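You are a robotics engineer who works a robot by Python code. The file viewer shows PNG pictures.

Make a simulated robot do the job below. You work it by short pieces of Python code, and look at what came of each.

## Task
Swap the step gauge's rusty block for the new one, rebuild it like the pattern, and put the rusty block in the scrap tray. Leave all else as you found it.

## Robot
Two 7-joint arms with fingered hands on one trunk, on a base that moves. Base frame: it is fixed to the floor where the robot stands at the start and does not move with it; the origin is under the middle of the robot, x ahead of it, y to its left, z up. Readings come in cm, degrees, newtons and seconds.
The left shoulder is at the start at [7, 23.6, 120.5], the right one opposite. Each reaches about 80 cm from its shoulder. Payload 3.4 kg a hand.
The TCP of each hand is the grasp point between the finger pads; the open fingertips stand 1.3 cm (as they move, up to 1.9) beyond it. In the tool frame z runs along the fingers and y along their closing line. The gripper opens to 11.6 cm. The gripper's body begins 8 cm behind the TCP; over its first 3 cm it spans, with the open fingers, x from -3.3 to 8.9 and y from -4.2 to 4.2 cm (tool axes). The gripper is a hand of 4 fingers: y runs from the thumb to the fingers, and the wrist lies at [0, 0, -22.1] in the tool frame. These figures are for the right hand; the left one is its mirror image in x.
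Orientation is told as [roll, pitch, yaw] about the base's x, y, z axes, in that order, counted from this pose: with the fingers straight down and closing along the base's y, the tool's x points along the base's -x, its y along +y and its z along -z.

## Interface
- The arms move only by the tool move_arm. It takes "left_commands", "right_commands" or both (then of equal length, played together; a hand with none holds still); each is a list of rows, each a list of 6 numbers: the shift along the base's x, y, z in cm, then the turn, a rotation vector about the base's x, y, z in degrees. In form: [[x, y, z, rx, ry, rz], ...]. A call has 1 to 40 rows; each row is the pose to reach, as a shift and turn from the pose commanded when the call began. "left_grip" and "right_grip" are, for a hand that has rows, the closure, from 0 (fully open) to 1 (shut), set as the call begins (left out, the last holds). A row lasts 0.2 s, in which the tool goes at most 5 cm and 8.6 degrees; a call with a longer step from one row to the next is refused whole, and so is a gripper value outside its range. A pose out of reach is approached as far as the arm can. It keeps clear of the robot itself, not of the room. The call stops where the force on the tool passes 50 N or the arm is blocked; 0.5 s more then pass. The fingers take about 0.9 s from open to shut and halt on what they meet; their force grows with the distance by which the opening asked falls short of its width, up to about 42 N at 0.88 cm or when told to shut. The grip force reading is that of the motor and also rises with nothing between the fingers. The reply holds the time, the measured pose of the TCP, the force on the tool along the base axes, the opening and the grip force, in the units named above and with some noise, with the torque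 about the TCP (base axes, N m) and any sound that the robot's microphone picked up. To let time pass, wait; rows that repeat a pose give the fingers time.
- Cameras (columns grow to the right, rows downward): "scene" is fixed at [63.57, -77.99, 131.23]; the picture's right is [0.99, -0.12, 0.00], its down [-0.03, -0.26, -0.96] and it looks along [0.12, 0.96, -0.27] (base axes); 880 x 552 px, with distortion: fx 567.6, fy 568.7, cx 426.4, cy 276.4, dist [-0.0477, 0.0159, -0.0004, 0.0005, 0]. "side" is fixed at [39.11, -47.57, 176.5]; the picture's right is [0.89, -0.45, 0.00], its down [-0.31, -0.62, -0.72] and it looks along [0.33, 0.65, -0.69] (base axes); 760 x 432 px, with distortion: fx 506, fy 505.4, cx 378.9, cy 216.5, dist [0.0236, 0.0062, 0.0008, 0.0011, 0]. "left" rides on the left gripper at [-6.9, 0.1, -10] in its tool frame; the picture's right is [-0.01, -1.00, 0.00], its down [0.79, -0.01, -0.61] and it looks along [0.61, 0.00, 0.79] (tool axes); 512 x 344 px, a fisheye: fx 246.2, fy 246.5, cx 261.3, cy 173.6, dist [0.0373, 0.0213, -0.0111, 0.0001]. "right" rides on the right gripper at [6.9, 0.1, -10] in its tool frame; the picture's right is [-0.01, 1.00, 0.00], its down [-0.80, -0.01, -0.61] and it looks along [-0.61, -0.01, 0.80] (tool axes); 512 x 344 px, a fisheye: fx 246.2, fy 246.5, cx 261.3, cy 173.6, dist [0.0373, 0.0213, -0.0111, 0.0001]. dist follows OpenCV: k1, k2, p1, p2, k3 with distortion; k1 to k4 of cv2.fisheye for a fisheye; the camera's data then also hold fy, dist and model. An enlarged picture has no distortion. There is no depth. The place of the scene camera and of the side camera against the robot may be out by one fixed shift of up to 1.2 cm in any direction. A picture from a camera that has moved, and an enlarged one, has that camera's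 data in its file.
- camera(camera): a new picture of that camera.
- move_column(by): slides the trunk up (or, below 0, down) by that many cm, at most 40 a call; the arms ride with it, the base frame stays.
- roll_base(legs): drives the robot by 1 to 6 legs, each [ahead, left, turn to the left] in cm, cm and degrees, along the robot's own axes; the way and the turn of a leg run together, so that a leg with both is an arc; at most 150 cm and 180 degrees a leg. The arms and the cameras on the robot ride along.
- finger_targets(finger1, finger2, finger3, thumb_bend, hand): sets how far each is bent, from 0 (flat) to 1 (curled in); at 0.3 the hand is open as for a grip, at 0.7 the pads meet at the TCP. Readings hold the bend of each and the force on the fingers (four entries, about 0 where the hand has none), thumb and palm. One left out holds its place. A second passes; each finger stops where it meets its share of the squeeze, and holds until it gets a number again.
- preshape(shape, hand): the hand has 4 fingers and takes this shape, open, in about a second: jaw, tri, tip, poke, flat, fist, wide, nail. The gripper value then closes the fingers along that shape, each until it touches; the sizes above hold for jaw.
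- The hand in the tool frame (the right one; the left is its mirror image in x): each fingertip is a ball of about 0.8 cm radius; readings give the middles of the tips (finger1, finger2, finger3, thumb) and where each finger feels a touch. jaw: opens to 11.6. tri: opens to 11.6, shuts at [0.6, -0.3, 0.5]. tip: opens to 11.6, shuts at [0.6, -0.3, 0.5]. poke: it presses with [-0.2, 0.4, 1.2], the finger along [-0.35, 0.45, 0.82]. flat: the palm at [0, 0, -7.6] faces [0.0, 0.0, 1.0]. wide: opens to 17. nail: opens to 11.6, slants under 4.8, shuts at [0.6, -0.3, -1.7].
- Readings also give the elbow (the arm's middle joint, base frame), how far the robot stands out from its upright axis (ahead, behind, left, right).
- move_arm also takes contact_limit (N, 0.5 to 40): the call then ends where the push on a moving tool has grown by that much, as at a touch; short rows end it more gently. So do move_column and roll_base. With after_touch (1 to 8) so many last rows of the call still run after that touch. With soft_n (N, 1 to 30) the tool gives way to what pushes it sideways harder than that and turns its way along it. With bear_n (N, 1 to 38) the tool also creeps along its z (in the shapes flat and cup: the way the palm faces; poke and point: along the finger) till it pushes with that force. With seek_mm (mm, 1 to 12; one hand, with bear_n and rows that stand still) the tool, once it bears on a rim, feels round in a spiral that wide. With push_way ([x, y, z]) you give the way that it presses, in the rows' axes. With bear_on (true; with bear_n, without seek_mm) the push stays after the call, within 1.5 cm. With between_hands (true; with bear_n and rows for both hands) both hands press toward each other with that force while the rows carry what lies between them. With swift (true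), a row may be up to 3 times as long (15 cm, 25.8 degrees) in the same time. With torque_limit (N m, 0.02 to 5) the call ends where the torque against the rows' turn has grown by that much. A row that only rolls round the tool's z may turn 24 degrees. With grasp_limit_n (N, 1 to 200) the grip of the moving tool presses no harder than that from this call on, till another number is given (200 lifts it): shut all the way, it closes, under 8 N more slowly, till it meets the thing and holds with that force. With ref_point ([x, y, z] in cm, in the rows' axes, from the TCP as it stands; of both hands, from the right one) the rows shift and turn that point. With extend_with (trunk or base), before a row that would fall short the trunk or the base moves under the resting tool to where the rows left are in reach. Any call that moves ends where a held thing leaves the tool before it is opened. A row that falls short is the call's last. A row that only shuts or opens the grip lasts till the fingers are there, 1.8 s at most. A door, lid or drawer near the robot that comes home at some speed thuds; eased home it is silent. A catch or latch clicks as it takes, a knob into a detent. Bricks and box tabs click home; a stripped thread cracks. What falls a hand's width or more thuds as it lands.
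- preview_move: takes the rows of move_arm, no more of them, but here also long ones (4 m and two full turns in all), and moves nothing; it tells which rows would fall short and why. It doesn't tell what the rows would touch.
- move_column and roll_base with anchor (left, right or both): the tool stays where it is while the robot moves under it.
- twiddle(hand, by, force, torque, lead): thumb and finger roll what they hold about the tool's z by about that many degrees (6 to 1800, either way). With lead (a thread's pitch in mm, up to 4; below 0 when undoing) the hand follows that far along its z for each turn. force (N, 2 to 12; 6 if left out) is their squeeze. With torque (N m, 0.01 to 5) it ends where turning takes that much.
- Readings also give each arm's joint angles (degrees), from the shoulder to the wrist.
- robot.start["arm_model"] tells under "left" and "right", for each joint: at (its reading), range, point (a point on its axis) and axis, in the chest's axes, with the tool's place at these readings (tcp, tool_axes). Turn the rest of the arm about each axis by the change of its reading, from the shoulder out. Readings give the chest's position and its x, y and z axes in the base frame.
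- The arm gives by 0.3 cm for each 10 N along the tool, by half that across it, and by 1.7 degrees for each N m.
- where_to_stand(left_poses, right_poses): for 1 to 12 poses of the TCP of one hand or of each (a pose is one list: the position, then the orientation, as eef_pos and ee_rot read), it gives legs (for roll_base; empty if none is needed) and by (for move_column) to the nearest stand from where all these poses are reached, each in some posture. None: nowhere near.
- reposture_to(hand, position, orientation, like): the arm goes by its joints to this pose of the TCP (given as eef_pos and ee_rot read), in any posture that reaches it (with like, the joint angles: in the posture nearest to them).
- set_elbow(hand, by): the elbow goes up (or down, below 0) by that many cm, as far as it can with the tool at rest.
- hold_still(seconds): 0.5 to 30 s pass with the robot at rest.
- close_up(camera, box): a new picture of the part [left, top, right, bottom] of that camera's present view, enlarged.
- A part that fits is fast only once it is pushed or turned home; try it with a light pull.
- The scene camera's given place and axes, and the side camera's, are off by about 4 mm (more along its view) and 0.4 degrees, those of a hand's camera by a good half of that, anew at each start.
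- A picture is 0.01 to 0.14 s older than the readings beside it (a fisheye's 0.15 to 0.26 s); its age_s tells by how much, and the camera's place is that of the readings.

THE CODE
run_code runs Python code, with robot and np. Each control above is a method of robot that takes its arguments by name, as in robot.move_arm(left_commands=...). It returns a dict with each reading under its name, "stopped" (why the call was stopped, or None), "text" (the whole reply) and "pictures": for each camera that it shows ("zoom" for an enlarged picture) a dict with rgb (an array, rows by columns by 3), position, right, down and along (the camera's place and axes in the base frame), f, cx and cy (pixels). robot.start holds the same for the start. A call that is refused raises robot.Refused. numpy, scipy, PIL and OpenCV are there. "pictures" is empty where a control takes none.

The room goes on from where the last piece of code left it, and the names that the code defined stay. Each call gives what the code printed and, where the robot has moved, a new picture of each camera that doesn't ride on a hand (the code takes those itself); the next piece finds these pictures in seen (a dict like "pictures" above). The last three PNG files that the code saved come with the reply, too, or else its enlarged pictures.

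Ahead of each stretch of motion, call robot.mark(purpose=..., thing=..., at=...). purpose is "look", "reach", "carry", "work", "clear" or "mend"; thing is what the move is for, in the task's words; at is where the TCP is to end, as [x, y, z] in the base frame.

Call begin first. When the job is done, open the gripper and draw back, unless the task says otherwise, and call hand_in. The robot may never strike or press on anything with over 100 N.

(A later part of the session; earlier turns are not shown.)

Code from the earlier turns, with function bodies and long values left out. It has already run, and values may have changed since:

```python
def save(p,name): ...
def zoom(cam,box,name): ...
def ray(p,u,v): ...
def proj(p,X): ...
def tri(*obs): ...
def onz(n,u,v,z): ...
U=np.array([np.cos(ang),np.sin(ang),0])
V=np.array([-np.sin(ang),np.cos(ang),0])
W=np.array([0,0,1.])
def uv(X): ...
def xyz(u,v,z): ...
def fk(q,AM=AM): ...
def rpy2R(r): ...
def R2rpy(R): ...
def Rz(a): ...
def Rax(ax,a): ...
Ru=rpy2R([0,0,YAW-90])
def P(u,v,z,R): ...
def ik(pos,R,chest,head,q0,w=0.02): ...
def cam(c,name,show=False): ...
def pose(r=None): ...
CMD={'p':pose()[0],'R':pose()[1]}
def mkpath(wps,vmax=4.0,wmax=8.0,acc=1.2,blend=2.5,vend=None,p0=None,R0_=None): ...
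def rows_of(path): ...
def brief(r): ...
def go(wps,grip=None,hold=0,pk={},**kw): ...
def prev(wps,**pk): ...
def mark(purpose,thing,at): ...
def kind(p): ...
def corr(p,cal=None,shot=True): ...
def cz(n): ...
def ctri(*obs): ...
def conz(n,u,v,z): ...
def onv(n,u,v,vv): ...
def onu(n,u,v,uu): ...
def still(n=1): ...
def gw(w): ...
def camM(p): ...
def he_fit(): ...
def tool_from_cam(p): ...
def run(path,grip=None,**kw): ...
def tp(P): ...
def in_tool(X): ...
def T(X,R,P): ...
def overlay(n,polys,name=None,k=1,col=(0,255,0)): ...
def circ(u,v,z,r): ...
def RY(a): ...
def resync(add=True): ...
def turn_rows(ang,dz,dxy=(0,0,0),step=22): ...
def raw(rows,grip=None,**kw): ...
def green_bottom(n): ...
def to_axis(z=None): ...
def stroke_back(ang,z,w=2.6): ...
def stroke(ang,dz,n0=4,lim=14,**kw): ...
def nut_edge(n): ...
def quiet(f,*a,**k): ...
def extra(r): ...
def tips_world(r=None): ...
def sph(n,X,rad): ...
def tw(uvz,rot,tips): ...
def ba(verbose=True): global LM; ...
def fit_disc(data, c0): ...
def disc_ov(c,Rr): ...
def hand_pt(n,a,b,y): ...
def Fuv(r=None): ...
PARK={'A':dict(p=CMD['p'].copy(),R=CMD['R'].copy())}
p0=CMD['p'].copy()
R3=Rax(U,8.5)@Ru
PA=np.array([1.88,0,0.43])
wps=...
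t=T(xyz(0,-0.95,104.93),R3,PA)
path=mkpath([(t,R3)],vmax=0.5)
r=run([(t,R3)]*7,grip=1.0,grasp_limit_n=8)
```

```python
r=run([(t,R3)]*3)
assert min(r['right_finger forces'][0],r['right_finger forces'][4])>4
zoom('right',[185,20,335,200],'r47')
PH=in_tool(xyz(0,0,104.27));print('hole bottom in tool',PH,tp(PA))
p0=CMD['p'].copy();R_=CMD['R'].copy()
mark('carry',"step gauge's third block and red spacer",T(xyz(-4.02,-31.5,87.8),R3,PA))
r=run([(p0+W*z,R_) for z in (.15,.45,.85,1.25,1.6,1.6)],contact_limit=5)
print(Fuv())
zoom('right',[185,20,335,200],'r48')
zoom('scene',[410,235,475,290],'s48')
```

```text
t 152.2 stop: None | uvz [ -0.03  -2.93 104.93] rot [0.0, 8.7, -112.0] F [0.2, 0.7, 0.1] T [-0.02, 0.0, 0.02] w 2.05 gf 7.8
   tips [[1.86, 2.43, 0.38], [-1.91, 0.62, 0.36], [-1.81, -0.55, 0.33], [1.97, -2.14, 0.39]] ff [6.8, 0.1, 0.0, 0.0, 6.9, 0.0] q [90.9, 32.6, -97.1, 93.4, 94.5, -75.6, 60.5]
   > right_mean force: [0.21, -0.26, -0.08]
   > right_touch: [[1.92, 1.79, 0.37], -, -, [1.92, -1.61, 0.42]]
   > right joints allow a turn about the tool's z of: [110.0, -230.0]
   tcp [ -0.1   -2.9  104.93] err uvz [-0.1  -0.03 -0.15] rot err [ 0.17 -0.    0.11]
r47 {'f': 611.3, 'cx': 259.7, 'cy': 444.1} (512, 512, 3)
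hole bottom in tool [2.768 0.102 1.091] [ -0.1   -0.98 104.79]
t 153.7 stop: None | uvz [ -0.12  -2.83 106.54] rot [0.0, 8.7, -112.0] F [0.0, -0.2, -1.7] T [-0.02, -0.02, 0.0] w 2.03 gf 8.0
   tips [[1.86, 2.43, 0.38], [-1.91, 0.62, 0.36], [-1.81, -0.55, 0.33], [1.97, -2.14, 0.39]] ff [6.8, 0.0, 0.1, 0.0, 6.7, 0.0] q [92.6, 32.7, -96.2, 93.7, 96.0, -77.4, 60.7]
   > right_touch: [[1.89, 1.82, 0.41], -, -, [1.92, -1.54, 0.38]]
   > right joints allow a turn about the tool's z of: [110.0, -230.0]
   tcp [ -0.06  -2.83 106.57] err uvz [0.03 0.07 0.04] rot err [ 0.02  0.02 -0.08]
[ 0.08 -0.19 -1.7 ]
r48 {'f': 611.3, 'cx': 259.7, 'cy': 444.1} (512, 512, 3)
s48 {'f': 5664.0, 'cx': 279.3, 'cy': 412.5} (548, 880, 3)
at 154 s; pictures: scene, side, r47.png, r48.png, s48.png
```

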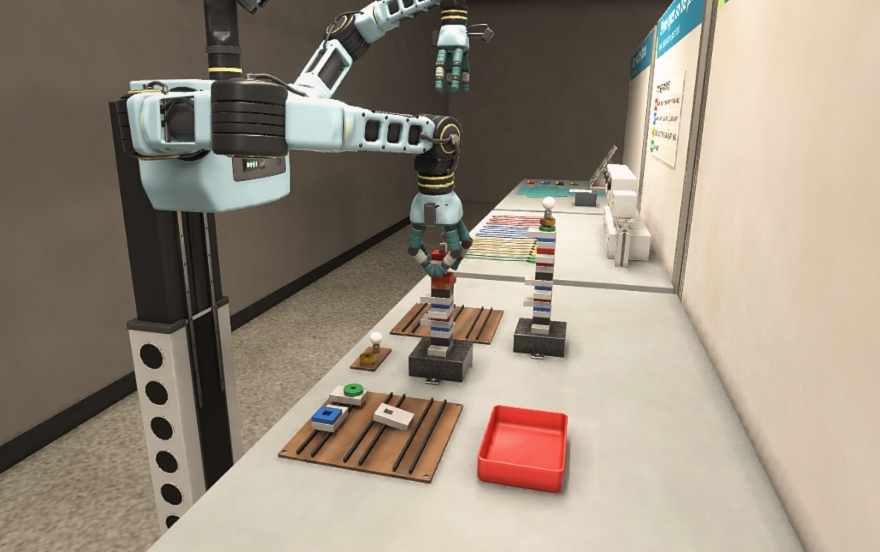

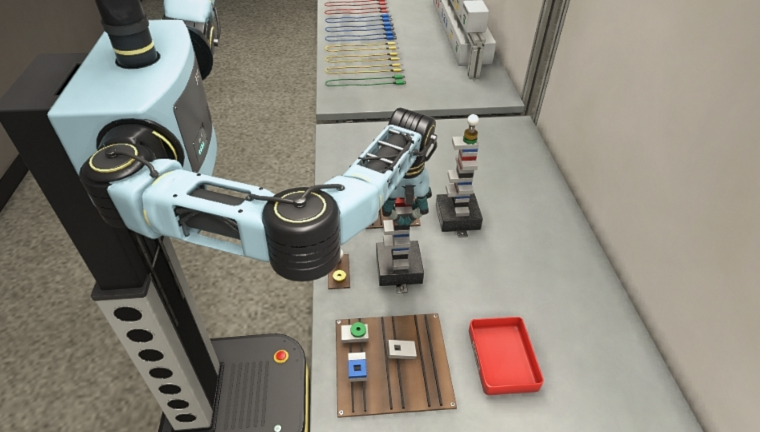

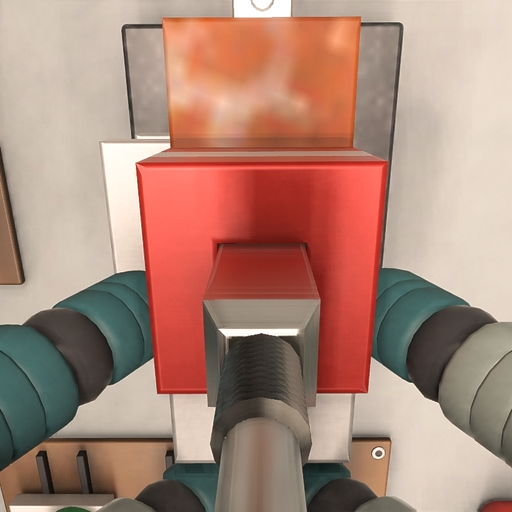

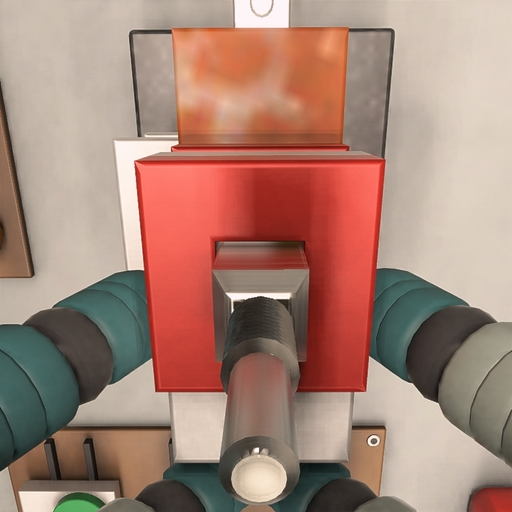

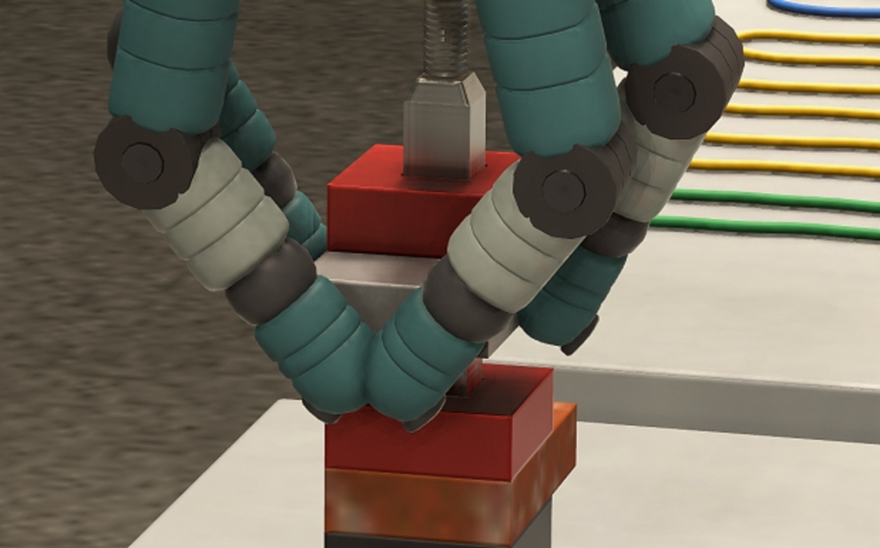

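```python
r=run([(T(xyz(0,0.02,z),R3,PH),R3) for z in np.arange(106.3,112.0,0.5)],contact_limit=4)
print(Fuv(),tp(PH))
zoom('right',[185,20,335,200],'r49')
zoom('scene',[410,200,475,255],'s49')
```

```text
t 156.6 stop: None | uvz [ -0.09  -2.9  112.68] rot [0.0, 8.7, -112.0] F [0.3, -0.2, -2.0] T [-0.02, 0.03, 0.01] w 2.02 gf 7.8
   tips [[1.86, 2.43, 0.38], [-1.91, 0.62, 0.36], [-1.81, -0.55, 0.33], [1.97, -2.14, 0.39]] ff [6.8, 0.1, 0.0, 0.0, 6.8, 0.0] q [99.3, 32.9, -93.9, 93.4, 102.0, -83.0, 60.6]
   > right_touch: [[1.86, 1.83, 0.37], -, -, [1.9, -1.64, 0.42]]
   > right joints allow a turn about the tool's z of: [110.0, -230.0]
   tcp [ -0.06  -2.92 112.58] err uvz [ 0.04 -0.04  0.11] rot err [0.19 0.02 0.08]
[ 0.35 -0.07 -2.  ] [  0.03  -0.02 111.92]
r49 {'f': 611.3, 'cx': 259.7, 'cy': 444.1} (512, 512, 3)
s49 {'f': 5664.0, 'cx': 279.3, 'cy': 761.8} (548, 880, 3)
at 157 s; pictures: scene, side, r49.png, s49.png
```

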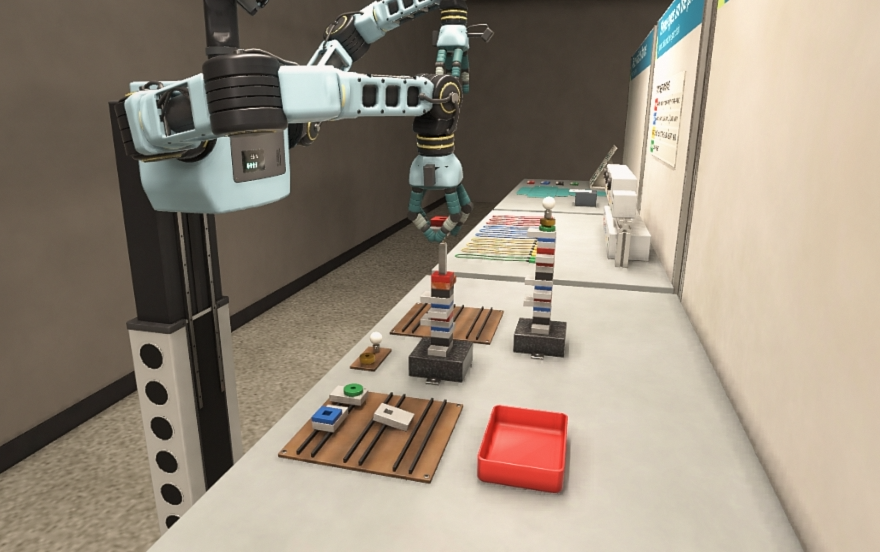

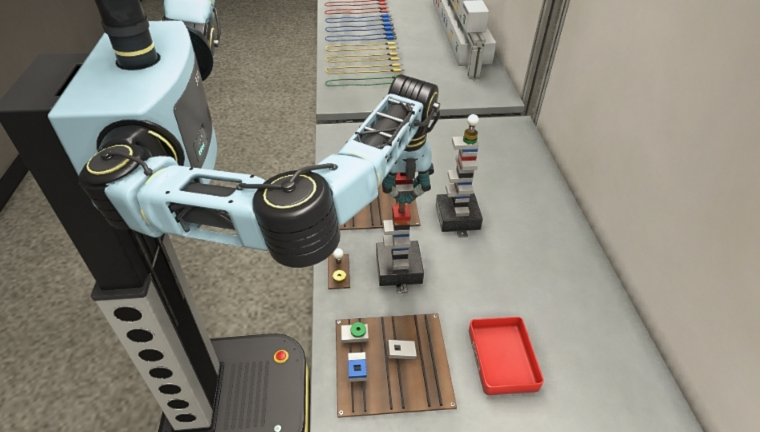

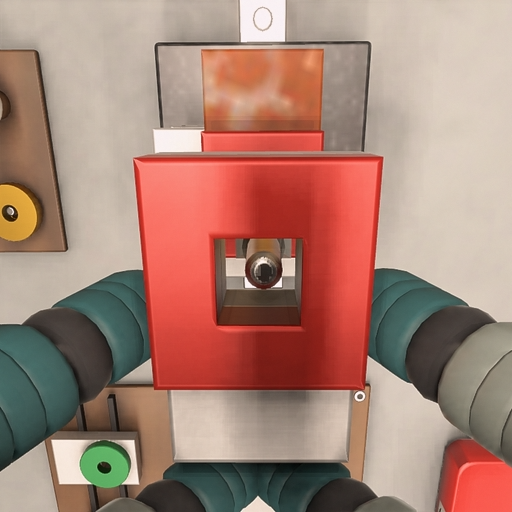

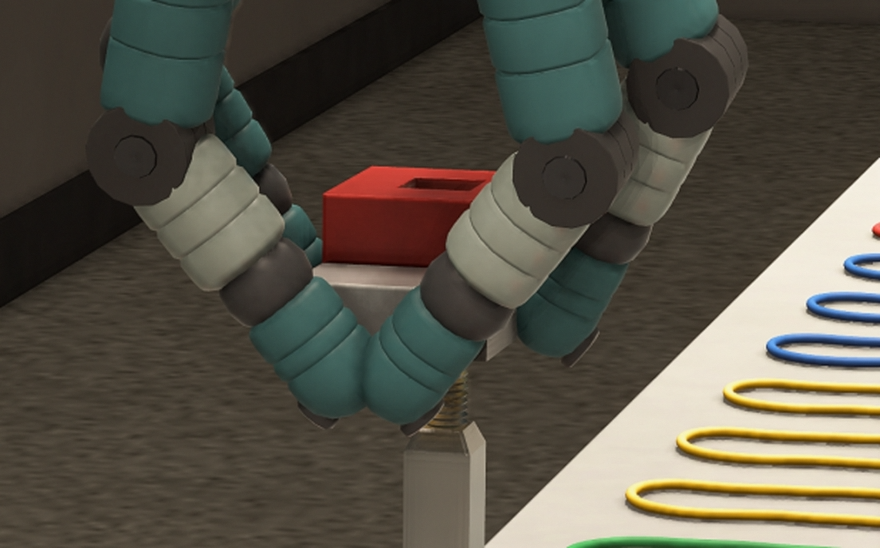

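```python
wps=[(T(xyz(0,0,114.2),R3,PH),R3,1.2),(T(xyz(0,0,116.3),R3,PH),R3),(T(xyz(-3,-21,113),R3,PH),R3),(T(xyz(-4.02,-30.55,99),R3,PH),R3),(T(xyz(-4.02,-30.55,88.2),R3,PH),R3,2.5)]
prev(wps,blend=5,vmax=3.6,acc=.9)
r=go(wps,pk=dict(blend=5,vmax=3.6,acc=.9))
print(tp(PH),[uv(x) for x in tips_world()])
zoom('right',[185,20,335,200],'r50')
zoom('scene',[325,405,415,480],'s50')
```

```text
every row is in reach
right fingertips at the last pose, as now bent (base frame): [[65.1, -9.0, 88.6], [62.0, -11.8, 88.1], [60.9, -11.4, 88.2], [60.9, -7.3, 88.6]]
t 162.1 stop: None | uvz [ -3.94 -33.42  88.68] rot [0.0, 8.1, -112.1] F [0.0, 0.2, -2.1] T [-0.07, -0.01, 0.0] w 2.02 gf 8.1
   tips [[1.86, 2.43, 0.38], [-1.91, 0.62, 0.36], [-2.0, -0.6, 0.28], [1.97, -2.14, 0.39]] ff [6.8, 0.0, 0.1, 0.0, 6.8, 0.1] q [76.6, 67.8, -107.7, 86.8, 94.9, -56.8, 16.8]
   > right_touch: [[1.93, 1.81, 0.44], -, -, [1.95, -1.57, 0.46]]
   > right joints allow a turn about the tool's z of: [150.0, -190.0]
   tcp [ -3.91 -33.44  88.67] err uvz [ 0.21  0.01 -0.2 ] rot err [-0.39 -0.05  0.03]
[ -3.81 -30.54  87.98] [array([ -1.48, -31.54,  88.56]), array([ -3.29, -35.28,  88.04]), array([ -4.51, -35.38,  88.11]), array([ -6.05, -31.43,  88.56])]
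r50 {'f': 611.3, 'cx': 259.7, 'cy': 444.1} (512, 512, 3)
s50 {'f': 4090.2, 'cx': 849.5, 'cy': -927.9} (548, 880, 3)
at 162 s; pictures: scene, side, r50.png, s50.png
```

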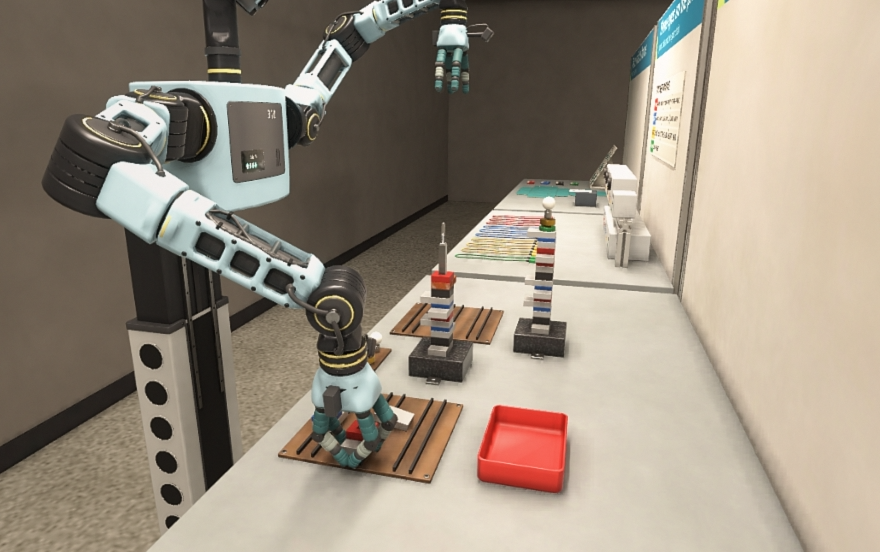

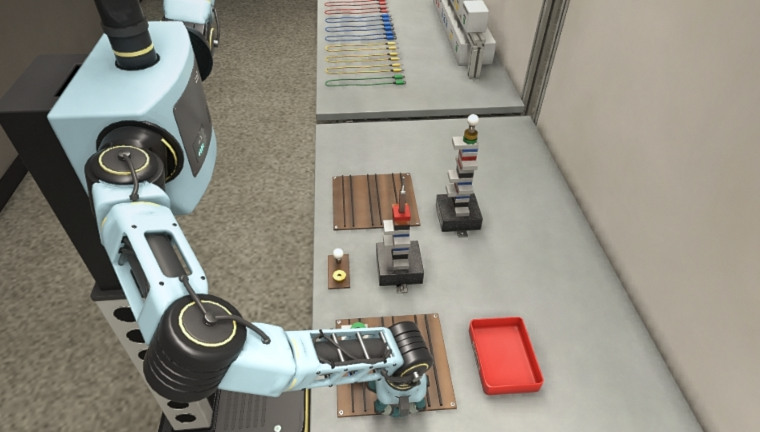

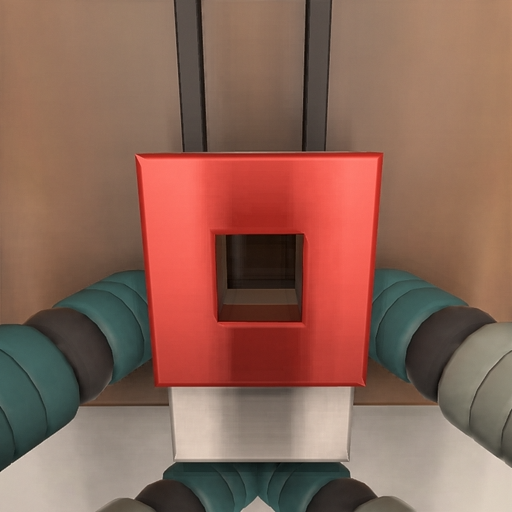

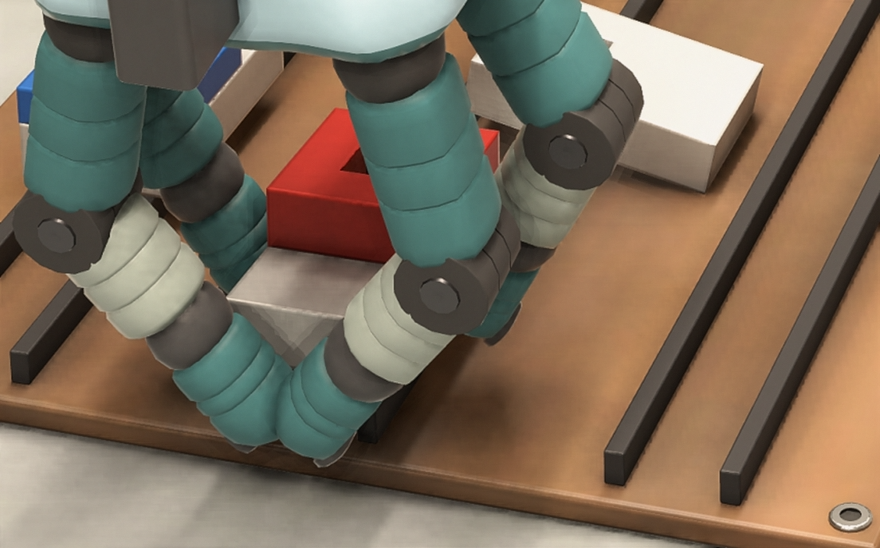

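```python
print(conz('s50',600,505,86.37),conz('s50',20,398,86.37),conz('r50',400,402,86.37))
R_=CMD['R'].copy()
r=run([(T(xyz(-4.0,-30.6,z),R3,PH),R3) for z in (87.7,87.45,87.3,87.15,87.0,86.85)],contact_limit=2.8)
print(tp(PH))
PARK['C']=dict(p=CMD['p'].copy(),R=CMD['R'].copy())
zoom('right',[185,20,335,200],'r51')
zoom('scene',[325,405,415,480],'s51')
```

```text
[  1.76 -34.5   86.37] [ -9.82 -34.29  86.37] [ -0.51 -34.41  86.37]
t 164.0 stop: stopped in row 6 (right hand): the force on the tool changed by as much as was asked; the commanded pose now lies on the row's line, as far along as the tool got | uvz [ -4.37 -33.52  87.96] rot [-0.2, 8.6, -112.0] F [0.5, -0.3, 0.7] T [0.03, 0.0, 0.01] w 2.04 gf 8.6
   tips [[1.86, 2.43, 0.38], [-1.91, 0.62, 0.36], [-2.0, -0.6, 0.28], [1.97, -2.14, 0.39]] ff [7.3, 0.0, 0.0, 0.1, 7.1, 0.1] q [75.3, 67.7, -107.6, 86.3, 95.5, -55.8, 16.0]
   > right_touch: [[1.8, 1.83, 0.41], -, -, [1.91, -1.53, 0.42]]
   > right joints allow a turn about the tool's z of: [150.0, -180.0]
   > stopped in row 6 (right hand): the force on the tool changed by as much as was asked; the commanded pose now lies on the row's line, as far along as the tool got
   tcp [ -4.31 -33.46  87.93] err uvz [-0.21  0.04  0.41] rot err [0.11 0.17 0.12]
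[ -4.22 -30.56  87.27]
r51 {'f': 611.3, 'cx': 259.7, 'cy': 444.1} (512, 512, 3)
s51 {'f': 4090.2, 'cx': 849.5, 'cy': -927.9} (548, 880, 3)
at 164 s; pictures: scene, side, r51.png, s51.png
```

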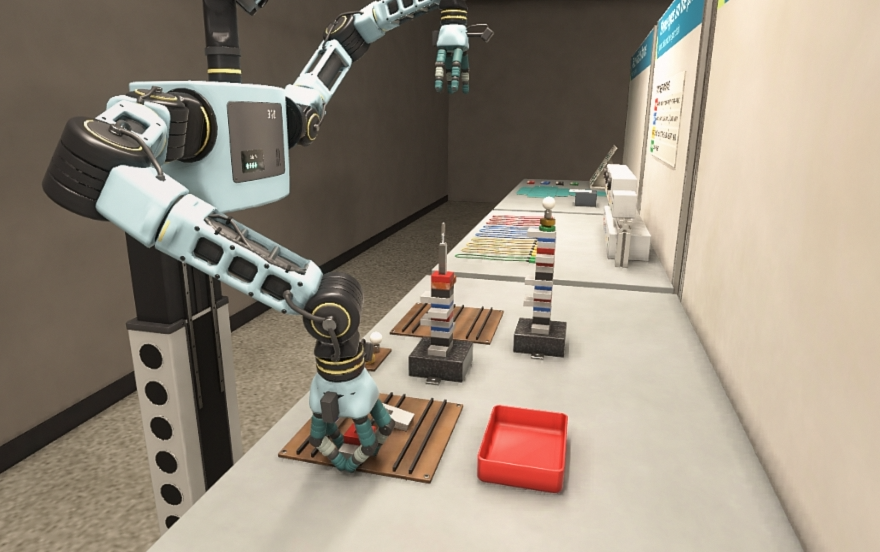

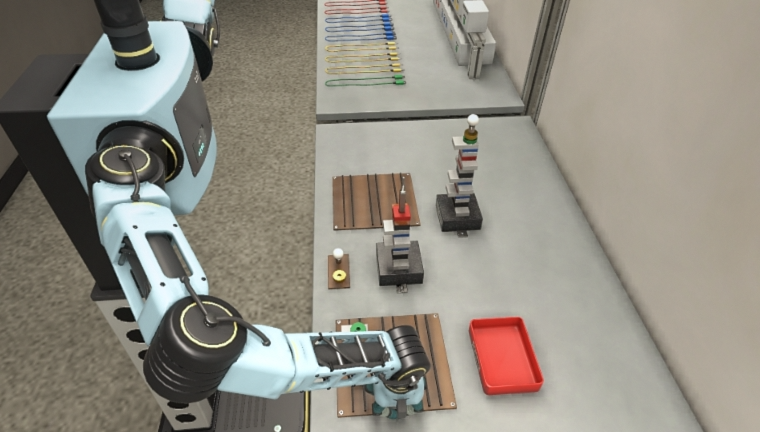

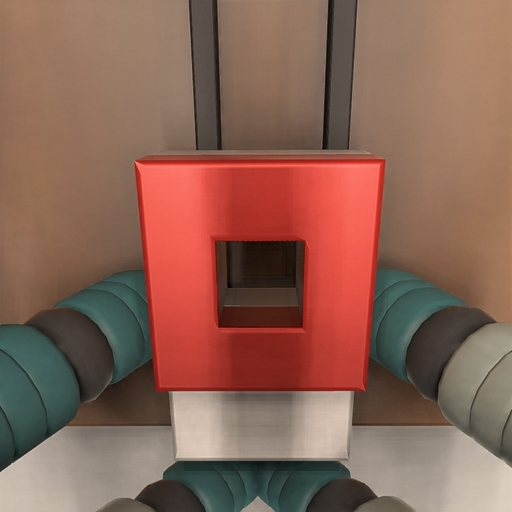

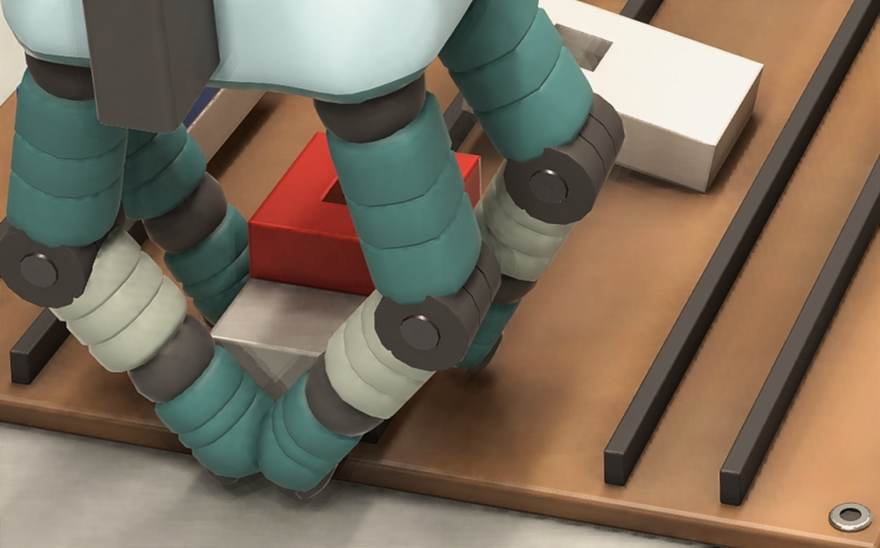

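```python
mark('clear',"step gauge's third block",CMD['p']+W*3)
r=run(still(1),grip=gw(4.6))
zoom('right',[185,20,335,200],'r52')
p0=CMD['p'].copy()
R4=Rax(U,15)@Ru
wps=[(p0+W*4,R3,2.0),(xyz(-4,-28,103),Rax(U,10)@Ru),(xyz(-1,-9,116),R4),(T(xyz(0,0,114),R4,PA),R4),(T(xyz(0,0,106.2),R4,PA),R4,2.2)]
prev(wps,blend=4)
mark('reach',"step gauge's lower red spacer",T(xyz(0,0,103.75),R4,PA))
r=go(wps,pk=dict(blend=4),hold=1)
print(tp(PA),'stud in tool',in_tool(xyz(0,0,113.46)))
zoom('right',[185,20,335,200],'r53')
zoom('scene',[390,185,480,300],'s53')
```

```text
t 165.1 stop: None | uvz [ -4.37 -33.54  87.98] rot [-0.2, 8.6, -112.0] F [-0.5, -0.1, 0.3] T [0.02, 0.01, 0.0] w 4.7 gf 0.1
   tips [[1.89, 3.16, 0.46], [-1.89, 2.95, 0.43], [-1.89, -3.0, 0.4], [1.89, -3.14, 0.44]] ff [0.0, 0.0, 0.1, 0.0, 0.0, 0.0] q [75.3, 67.7, -107.6, 86.3, 95.5, -55.8, 16.1]
   > right_mean force: [0.18, 0.17, 0.0]
   > right joints allow a turn about the tool's z of: [150.0, -180.0]
   tcp [ -4.32 -33.49  87.96] err uvz [-0.   -0.02  0.02] rot err [-0.01 -0.01 -0.  ]
r52 {'f': 611.3, 'cx': 259.7, 'cy': 444.1} (512, 512, 3)
every row is in reach
right fingertips at the last pose, as now bent (base frame): [[81.5, 18.4, 106.0], [79.9, 15.1, 105.0], [74.3, 17.3, 105.1], [75.6, 20.8, 106.1]]
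t 170.4 stop: None | uvz [ -0.02  -1.91 106.13] rot [0.0, 15.0, -112.5] F [-0.7, 0.6, 0.2] T [-0.01, -0.02, 0.01] w 4.67 gf 0.1
   tips [[1.9, 3.12, 0.38], [-1.86, 3.09, 0.49], [-1.9, -3.17, 0.45], [1.89, -3.14, 0.44]] ff [0.0, 0.0, 0.0, 0.0, 0.0, 0.0] q [91.8, 35.1, -96.1, 94.8, 98.5, -71.7, 59.1]
   > right joints allow a turn about the tool's z of: [110.0, -230.0]
   tcp [  0.    -1.94 106.11] err uvz [ 0.   -0.01 -0.01] rot err [ 0.03 -0.03 -0.44]
[  0.02  -0.01 106.19] stud in tool [ 3.775 -0.014 -6.592]
r53 {'f': 611.3, 'cx': 259.7, 'cy': 444.1} (512, 512, 3)
s53 {'f': 2709.6, 'cx': 398.8, 'cy': 435.9} (548, 880, 3)
at 170 s; pictures: scene, side, r52.png, r53.png, s53.png
```

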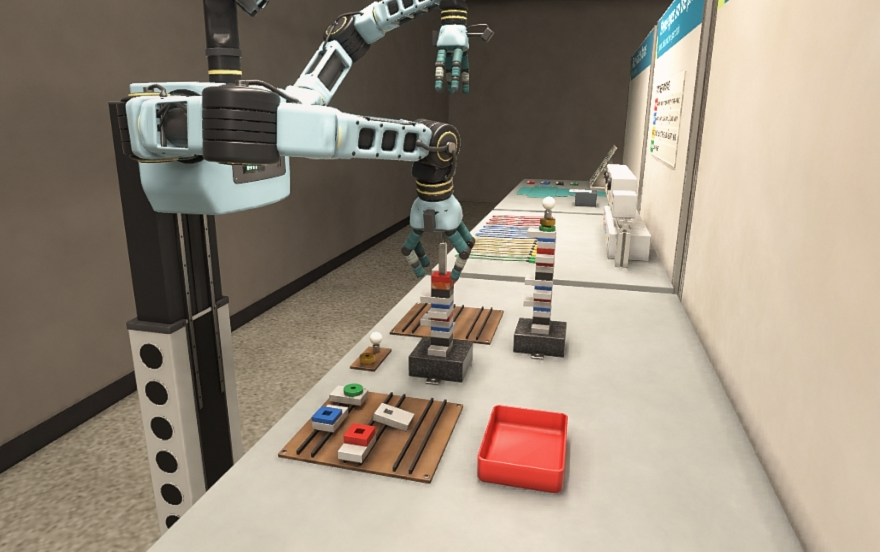

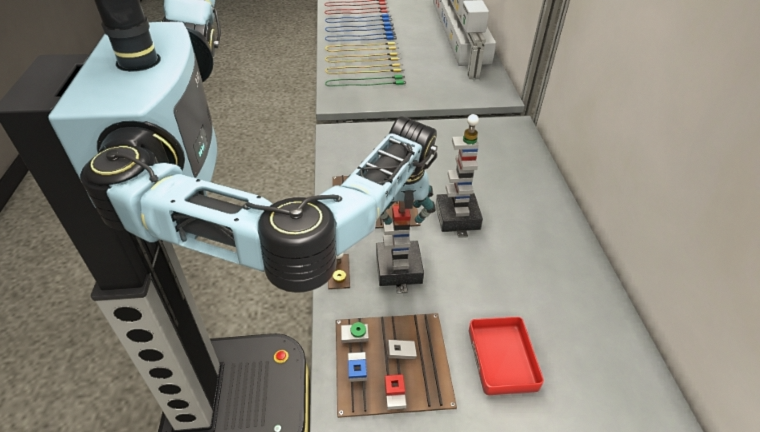

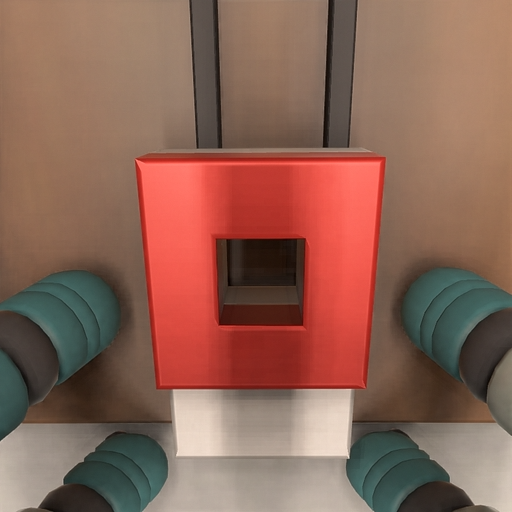

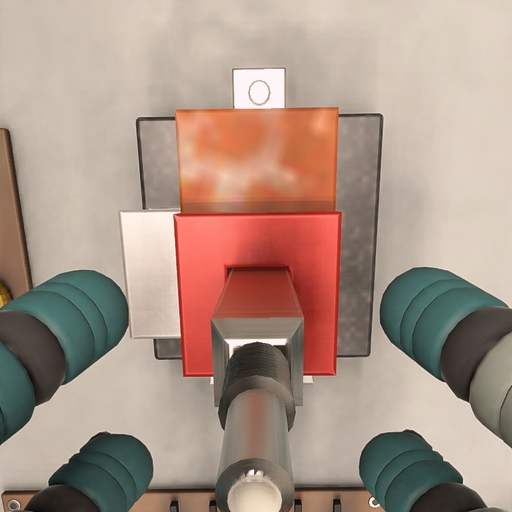

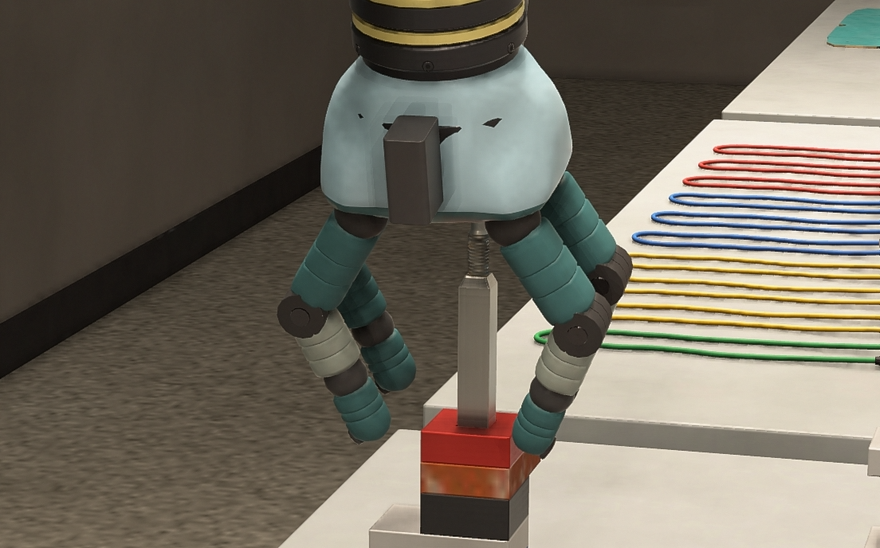

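```python
def pinch(t,R,lim=8,n=9,pair=(0,4)):
    r=run([(t,R)]*n,grip=1.0,grasp_limit_n=lim)
    for i in range(3):
        if min(r['right_finger forces'][k] for k in pair)>0.6*lim: break
        r=run(still(2))
    return r
t=T(xyz(0,0,103.8),R4,PA)
r=run(mkpath([(t,R4)],vmax=0.5),contact_limit=3)
assert not r['stopped']
print(tp(PA))
r=pinch(t,R4)
PH=in_tool(xyz(0,0,103.07));print('hole bottom in tool',PH,tp(PA),'stud',in_tool(xyz(0,0,113.46)))
zoom('right',[185,20,335,200],'r54')
p0=CMD['p'].copy();R_=CMD['R'].copy()
mark('carry',"step gauge's lower red spacer",T(xyz(3.0,-32.0,87.9),R4,PA))
r=run([(p0+W*z,R_) for z in (.15,.45,.9,1.4,1.9,2.4,2.9)],contact_limit=4)
print(Fuv())
zoom('right',[185,20,335,200],'r55')
zoom('scene',[410,240,475,295],'s55')
```

```text
t 172.0 stop: None | uvz [ -0.01  -2.02 103.6 ] rot [0.0, 14.8, -112.1] F [1.0, 0.9, -0.8] T [0.01, 0.0, 0.02] w 4.67 gf 0.1
   tips [[1.9, 3.12, 0.38], [-1.86, 3.09, 0.49], [-1.9, -3.17, 0.45], [1.89, -3.14, 0.44]] ff [0.0, 0.1, 0.1, 0.1, 0.0, 0.0] q [89.1, 34.7, -97.9, 93.8, 96.6, -68.8, 57.8]
   > right joints allow a turn about the tool's z of: [110.0, -230.0]
   tcp [ -0.02  -2.04 103.57] err uvz [-0.02 -0.11 -0.16] rot err [-0.13 -0.01  0.03]
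[ -0.03  -0.11 103.64]
t 174.4 stop: None | uvz [  0.1  -2.  103.6] rot [0.0, 14.8, -112.0] F [-0.6, -0.4, -0.4] T [-0.01, 0.0, 0.02] w 2.15 gf 8.0
   tips [[1.86, 2.26, 0.46], [-1.84, 0.42, 0.39], [-1.88, -0.72, 0.35], [1.93, -2.39, 0.44]] ff [5.2, 0.0, 0.1, 0.1, 5.3, 0.0] q [89.2, 34.4, -97.7, 93.4, 96.7, -69.0, 57.7]
   > right_mean force: [-0.04, 0.04, -0.15]
   > right_touch: [[1.93, 1.59, 0.4], -, -, [1.83, -1.79, 0.44]]
   > right joints allow a turn about the tool's z of: [130.0, -230.0]
   tcp [  0.16  -1.92 103.66] err uvz [ 0.16  0.01 -0.07] rot err [-0.13  0.01  0.05]
hole bottom in tool [ 1.705 -0.163  1.062] [  0.16   0.01 103.73] stud [ 4.37  -0.166 -8.98 ]
r54 {'f': 611.3, 'cx': 259.7, 'cy': 444.1} (512, 512, 3)
t 176.3 stop: None | uvz [  0.13  -1.81 106.55] rot [0.0, 14.8, -112.1] F [2.3, -1.6, -2.3] T [-0.03, 0.03, -0.05] w 1.99 gf 8.2
   tips [[1.89, 2.33, 0.52], [-1.84, 0.42, 0.39], [-1.88, -0.72, 0.35], [1.94, -2.28, 0.43]] ff [8.1, 0.1, 0.0, 0.0, 5.9, 0.0] q [91.6, 35.0, -95.6, 94.7, 98.4, -72.2, 58.8]
   > right_touch: [[1.92, 1.65, 0.58], -, -, [1.93, -1.74, 0.37]]
   > right joints allow a turn about the tool's z of: [110.0, -230.0]
   tcp [  0.13  -1.83 106.59] err uvz [-0.04  0.09  0.03] rot err [-0.03 -0.02 -0.05]
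[ 2.73 -0.62 -2.3 ]
r55 {'f': 611.3, 'cx': 259.7, 'cy': 444.1} (512, 512, 3)
s55 {'f': 5664.0, 'cx': 279.3, 'cy': 363.0} (548, 880, 3)
at 176 s; pictures: scene, side, r54.png, r55.png, s55.png
```

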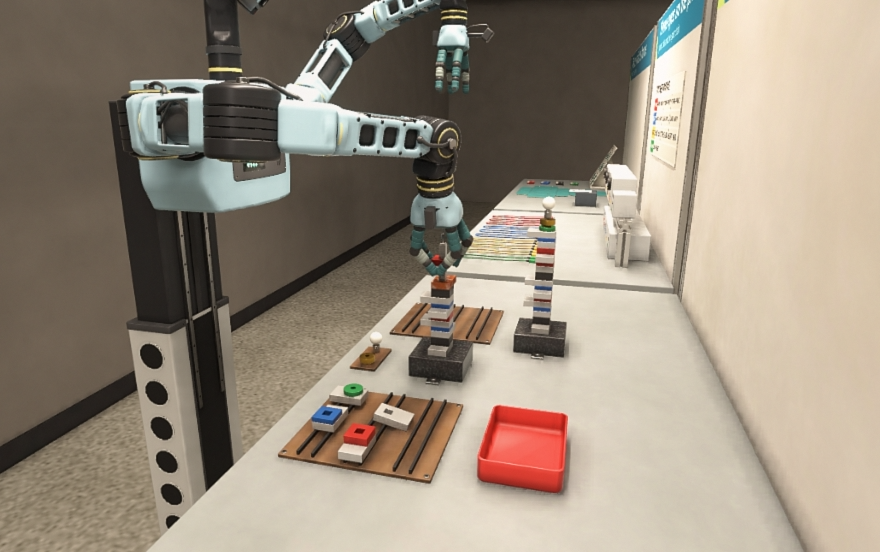

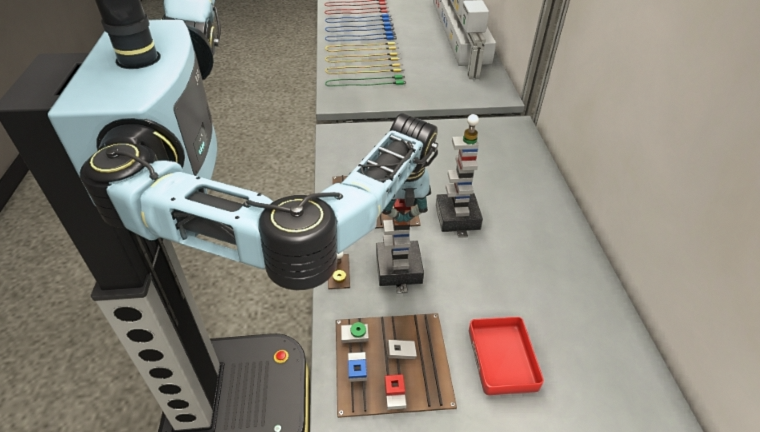

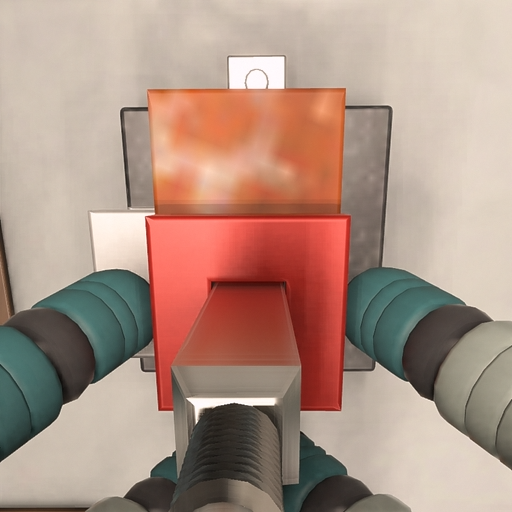

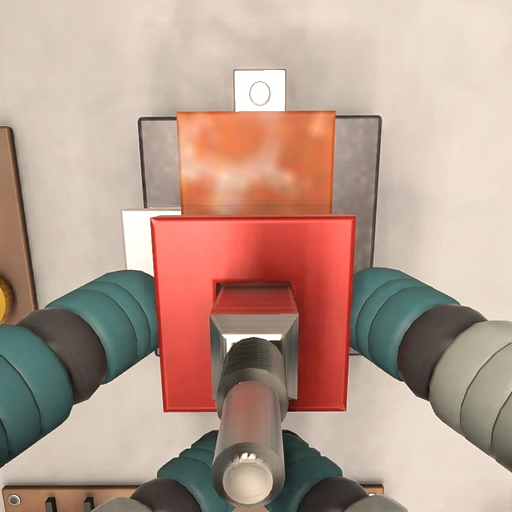

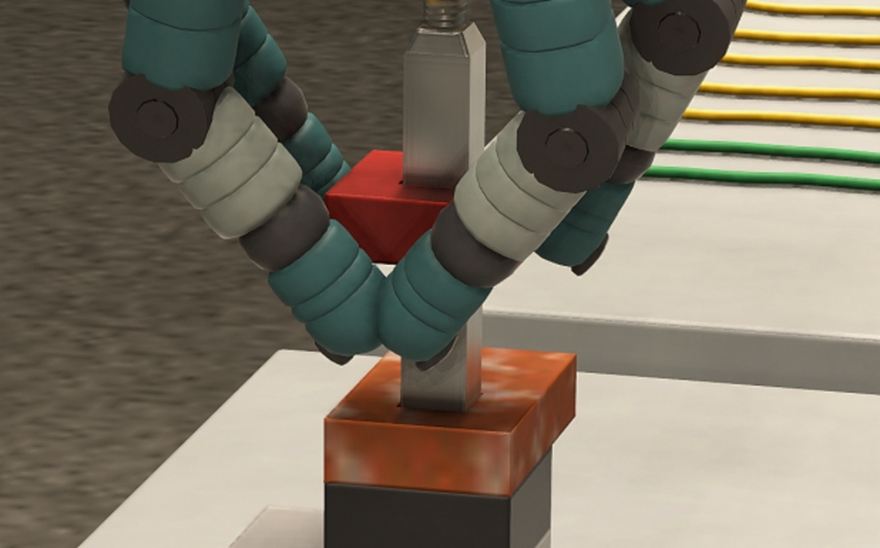

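```python
p0=CMD['p'].copy()+U*0.04
r=run([(p0+W*z,R4) for z in np.arange(.5,8.1,.5)],contact_limit=4)
assert not r['stopped']
print(Fuv(),tp(PH))
zoom('right',[185,20,335,200],'r56')
PH[1]=-0.05
wps=[(T(xyz(0,0,116.3),R4,PH),R4,2),(T(xyz(2,-21,113),R4,PH),R4),(T(xyz(3.0,-31.9,99),R4,PH),R4),(T(xyz(3.0,-31.9,88.2),R4,PH),R4,2.5)]
prev(wps,blend=5,vmax=3.6,acc=.9)
r=go(wps,pk=dict(blend=5,vmax=3.6,acc=.9))
print(tp(PH),[uv(x) for x in tips_world()])
zoom('right',[185,20,335,200],'r57')
zoom('scene',[365,415,455,490],'s57')
```

```text
t 180.2 stop: None | uvz [ -0.    -1.95 114.57] rot [-0.2, 15.4, -112.1] F [0.0, 0.3, 0.1] T [-0.02, 0.02, -0.02] w 1.99 gf 8.7
   tips [[1.89, 2.23, 0.5], [-1.84, 0.42, 0.39], [-1.88, -0.72, 0.35], [1.94, -2.28, 0.43]] ff [6.8, 0.0, 0.0, 0.0, 6.8, 0.0] q [99.2, 34.9, -91.3, 93.4, 105.7, -80.3, 58.8]
   > right_touch: [[1.9, 1.74, 0.54], -, -, [1.89, -1.67, 0.39]]
   > right joints allow a turn about the tool's z of: [140.0, -230.0]
   tcp [  0.06  -1.91 114.6 ] err uvz [-0.11 -0.07  0.01] rot err [0.38 0.17 0.05]
[-0.11  0.28  0.1 ] [ -0.11   0.02 114.03]
r56 {'f': 611.3, 'cx': 259.7, 'cy': 444.1} (512, 512, 3)
every row is in reach
right fingertips at the last pose, as now bent (base frame): [[71.4, -11.8, 88.9], [68.4, -14.6, 88.0], [67.3, -14.2, 88.0], [67.2, -10.2, 89.0]]
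t 184.6 stop: None | uvz [  3.1  -33.75  88.84] rot [0.2, 14.7, -111.9] F [0.1, -0.6, -1.0] T [0.02, -0.01, 0.0] w 2.0 gf 7.8
   tips [[1.92, 2.21, 0.38], [-1.84, 0.42, 0.39], [-1.88, -0.72, 0.35], [1.94, -2.28, 0.43]] ff [7.4, 0.1, 0.0, 0.0, 7.5, 0.0] q [71.0, 54.7, -97.8, 60.5, 108.3, -63.2, -0.7]
   > right_touch: [[1.95, 1.59, 0.46], -, -, [1.93, -1.77, 0.4]]
   > right joints allow a turn about the tool's z of: [180.0, -170.0]
   tcp [  3.08 -33.78  88.86] err uvz [0.03 0.04 0.07] rot err [-0.24 -0.17  0.13]
[  3.02 -31.86  88.26] [array([  5.28, -31.82,  88.98]), array([  3.5 , -35.46,  88.01]), array([  2.36, -35.51,  88.04]), array([  0.79, -31.8 ,  88.93])]
r57 {'f': 611.3, 'cx': 259.7, 'cy': 444.1} (512, 512, 3)
s57 {'f': 4090.2, 'cx': 559.3, 'cy': -1000.1} (548, 880, 3)
at 185 s; pictures: scene, side, r56.png, r57.png, s57.png
```

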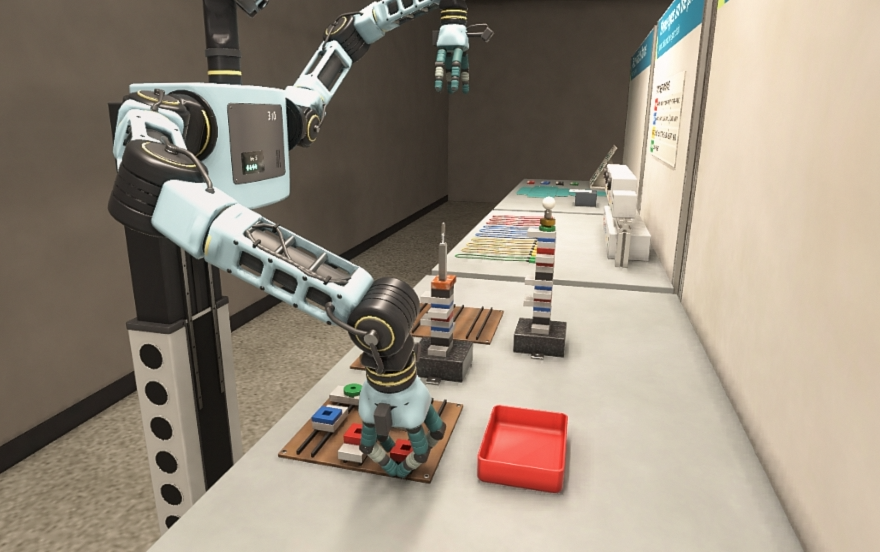

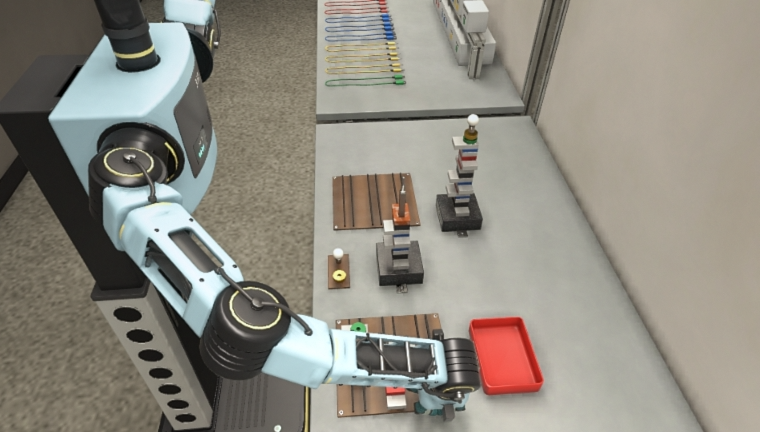

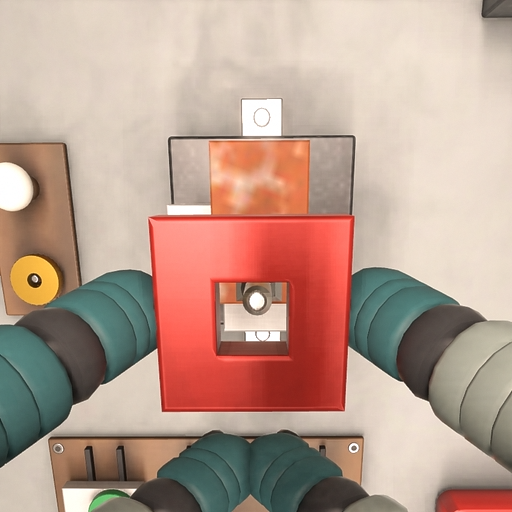

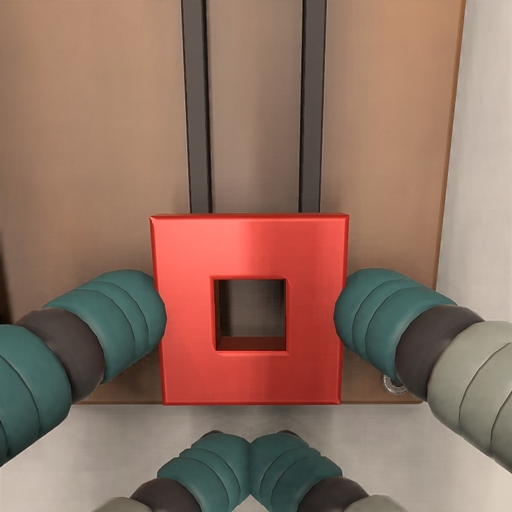

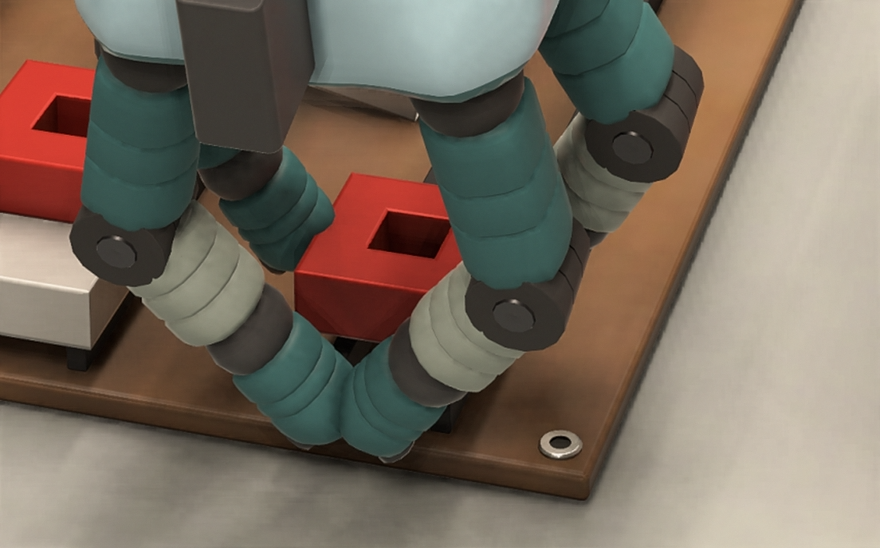

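```python
p0=CMD['p'].copy()
r=run([(p0-W*z,R4) for z in (.3,.55,.75,.9,1.05,1.2)],contact_limit=2.5)
print(tp(PH),[uv(x) for x in tips_world()])
PARK['D']=dict(p=CMD['p'].copy(),R=CMD['R'].copy())
zoom('right',[185,20,335,200],'r58')
zoom('scene',[365,415,455,490],'s58')
```

```text
t 186.2 stop: stopped in row 5 (right hand): the force on the tool changed by as much as was asked; the commanded pose now lies on the row's line, as far along as the tool got | uvz [  3.24 -33.89  88.2 ] rot [-0.1, 15.5, -112.0] F [0.2, 0.1, 0.7] T [0.03, -0.01, 0.01] w 2.01 gf 8.1
   tips [[1.92, 2.21, 0.38], [-1.84, 0.42, 0.39], [-1.88, -0.72, 0.35], [1.94, -2.28, 0.43]] ff [7.7, 0.0, 0.0, 0.1, 7.7, 0.0] q [69.7, 53.4, -97.1, 58.0, 109.3, -63.2, -2.3]
   > right_touch: [[1.89, 1.59, 0.42], -, -, [1.9, -1.79, 0.35]]
   > right joints allow a turn about the tool's z of: [180.0, -170.0]
   > stopped in row 5 (right hand): the force on the tool changed by as much as was asked; the commanded pose now lies on the row's line, as far along as the tool got
   tcp [  3.22 -33.81  88.14] err uvz [ 0.14 -0.03  0.48] rot err [0.43 0.04 0.09]
[  3.17 -31.89  87.57] [array([  5.43, -31.86,  88.28]), array([  3.64, -35.48,  87.27]), array([  2.5 , -35.53,  87.3 ]), array([  0.94, -31.83,  88.24])]
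r58 {'f': 611.3, 'cx': 259.7, 'cy': 444.1} (512, 512, 3)
s58 {'f': 4090.2, 'cx': 559.3, 'cy': -1000.1} (548, 880, 3)
at 186 s; pictures: scene, side, r58.png, s58.png
```

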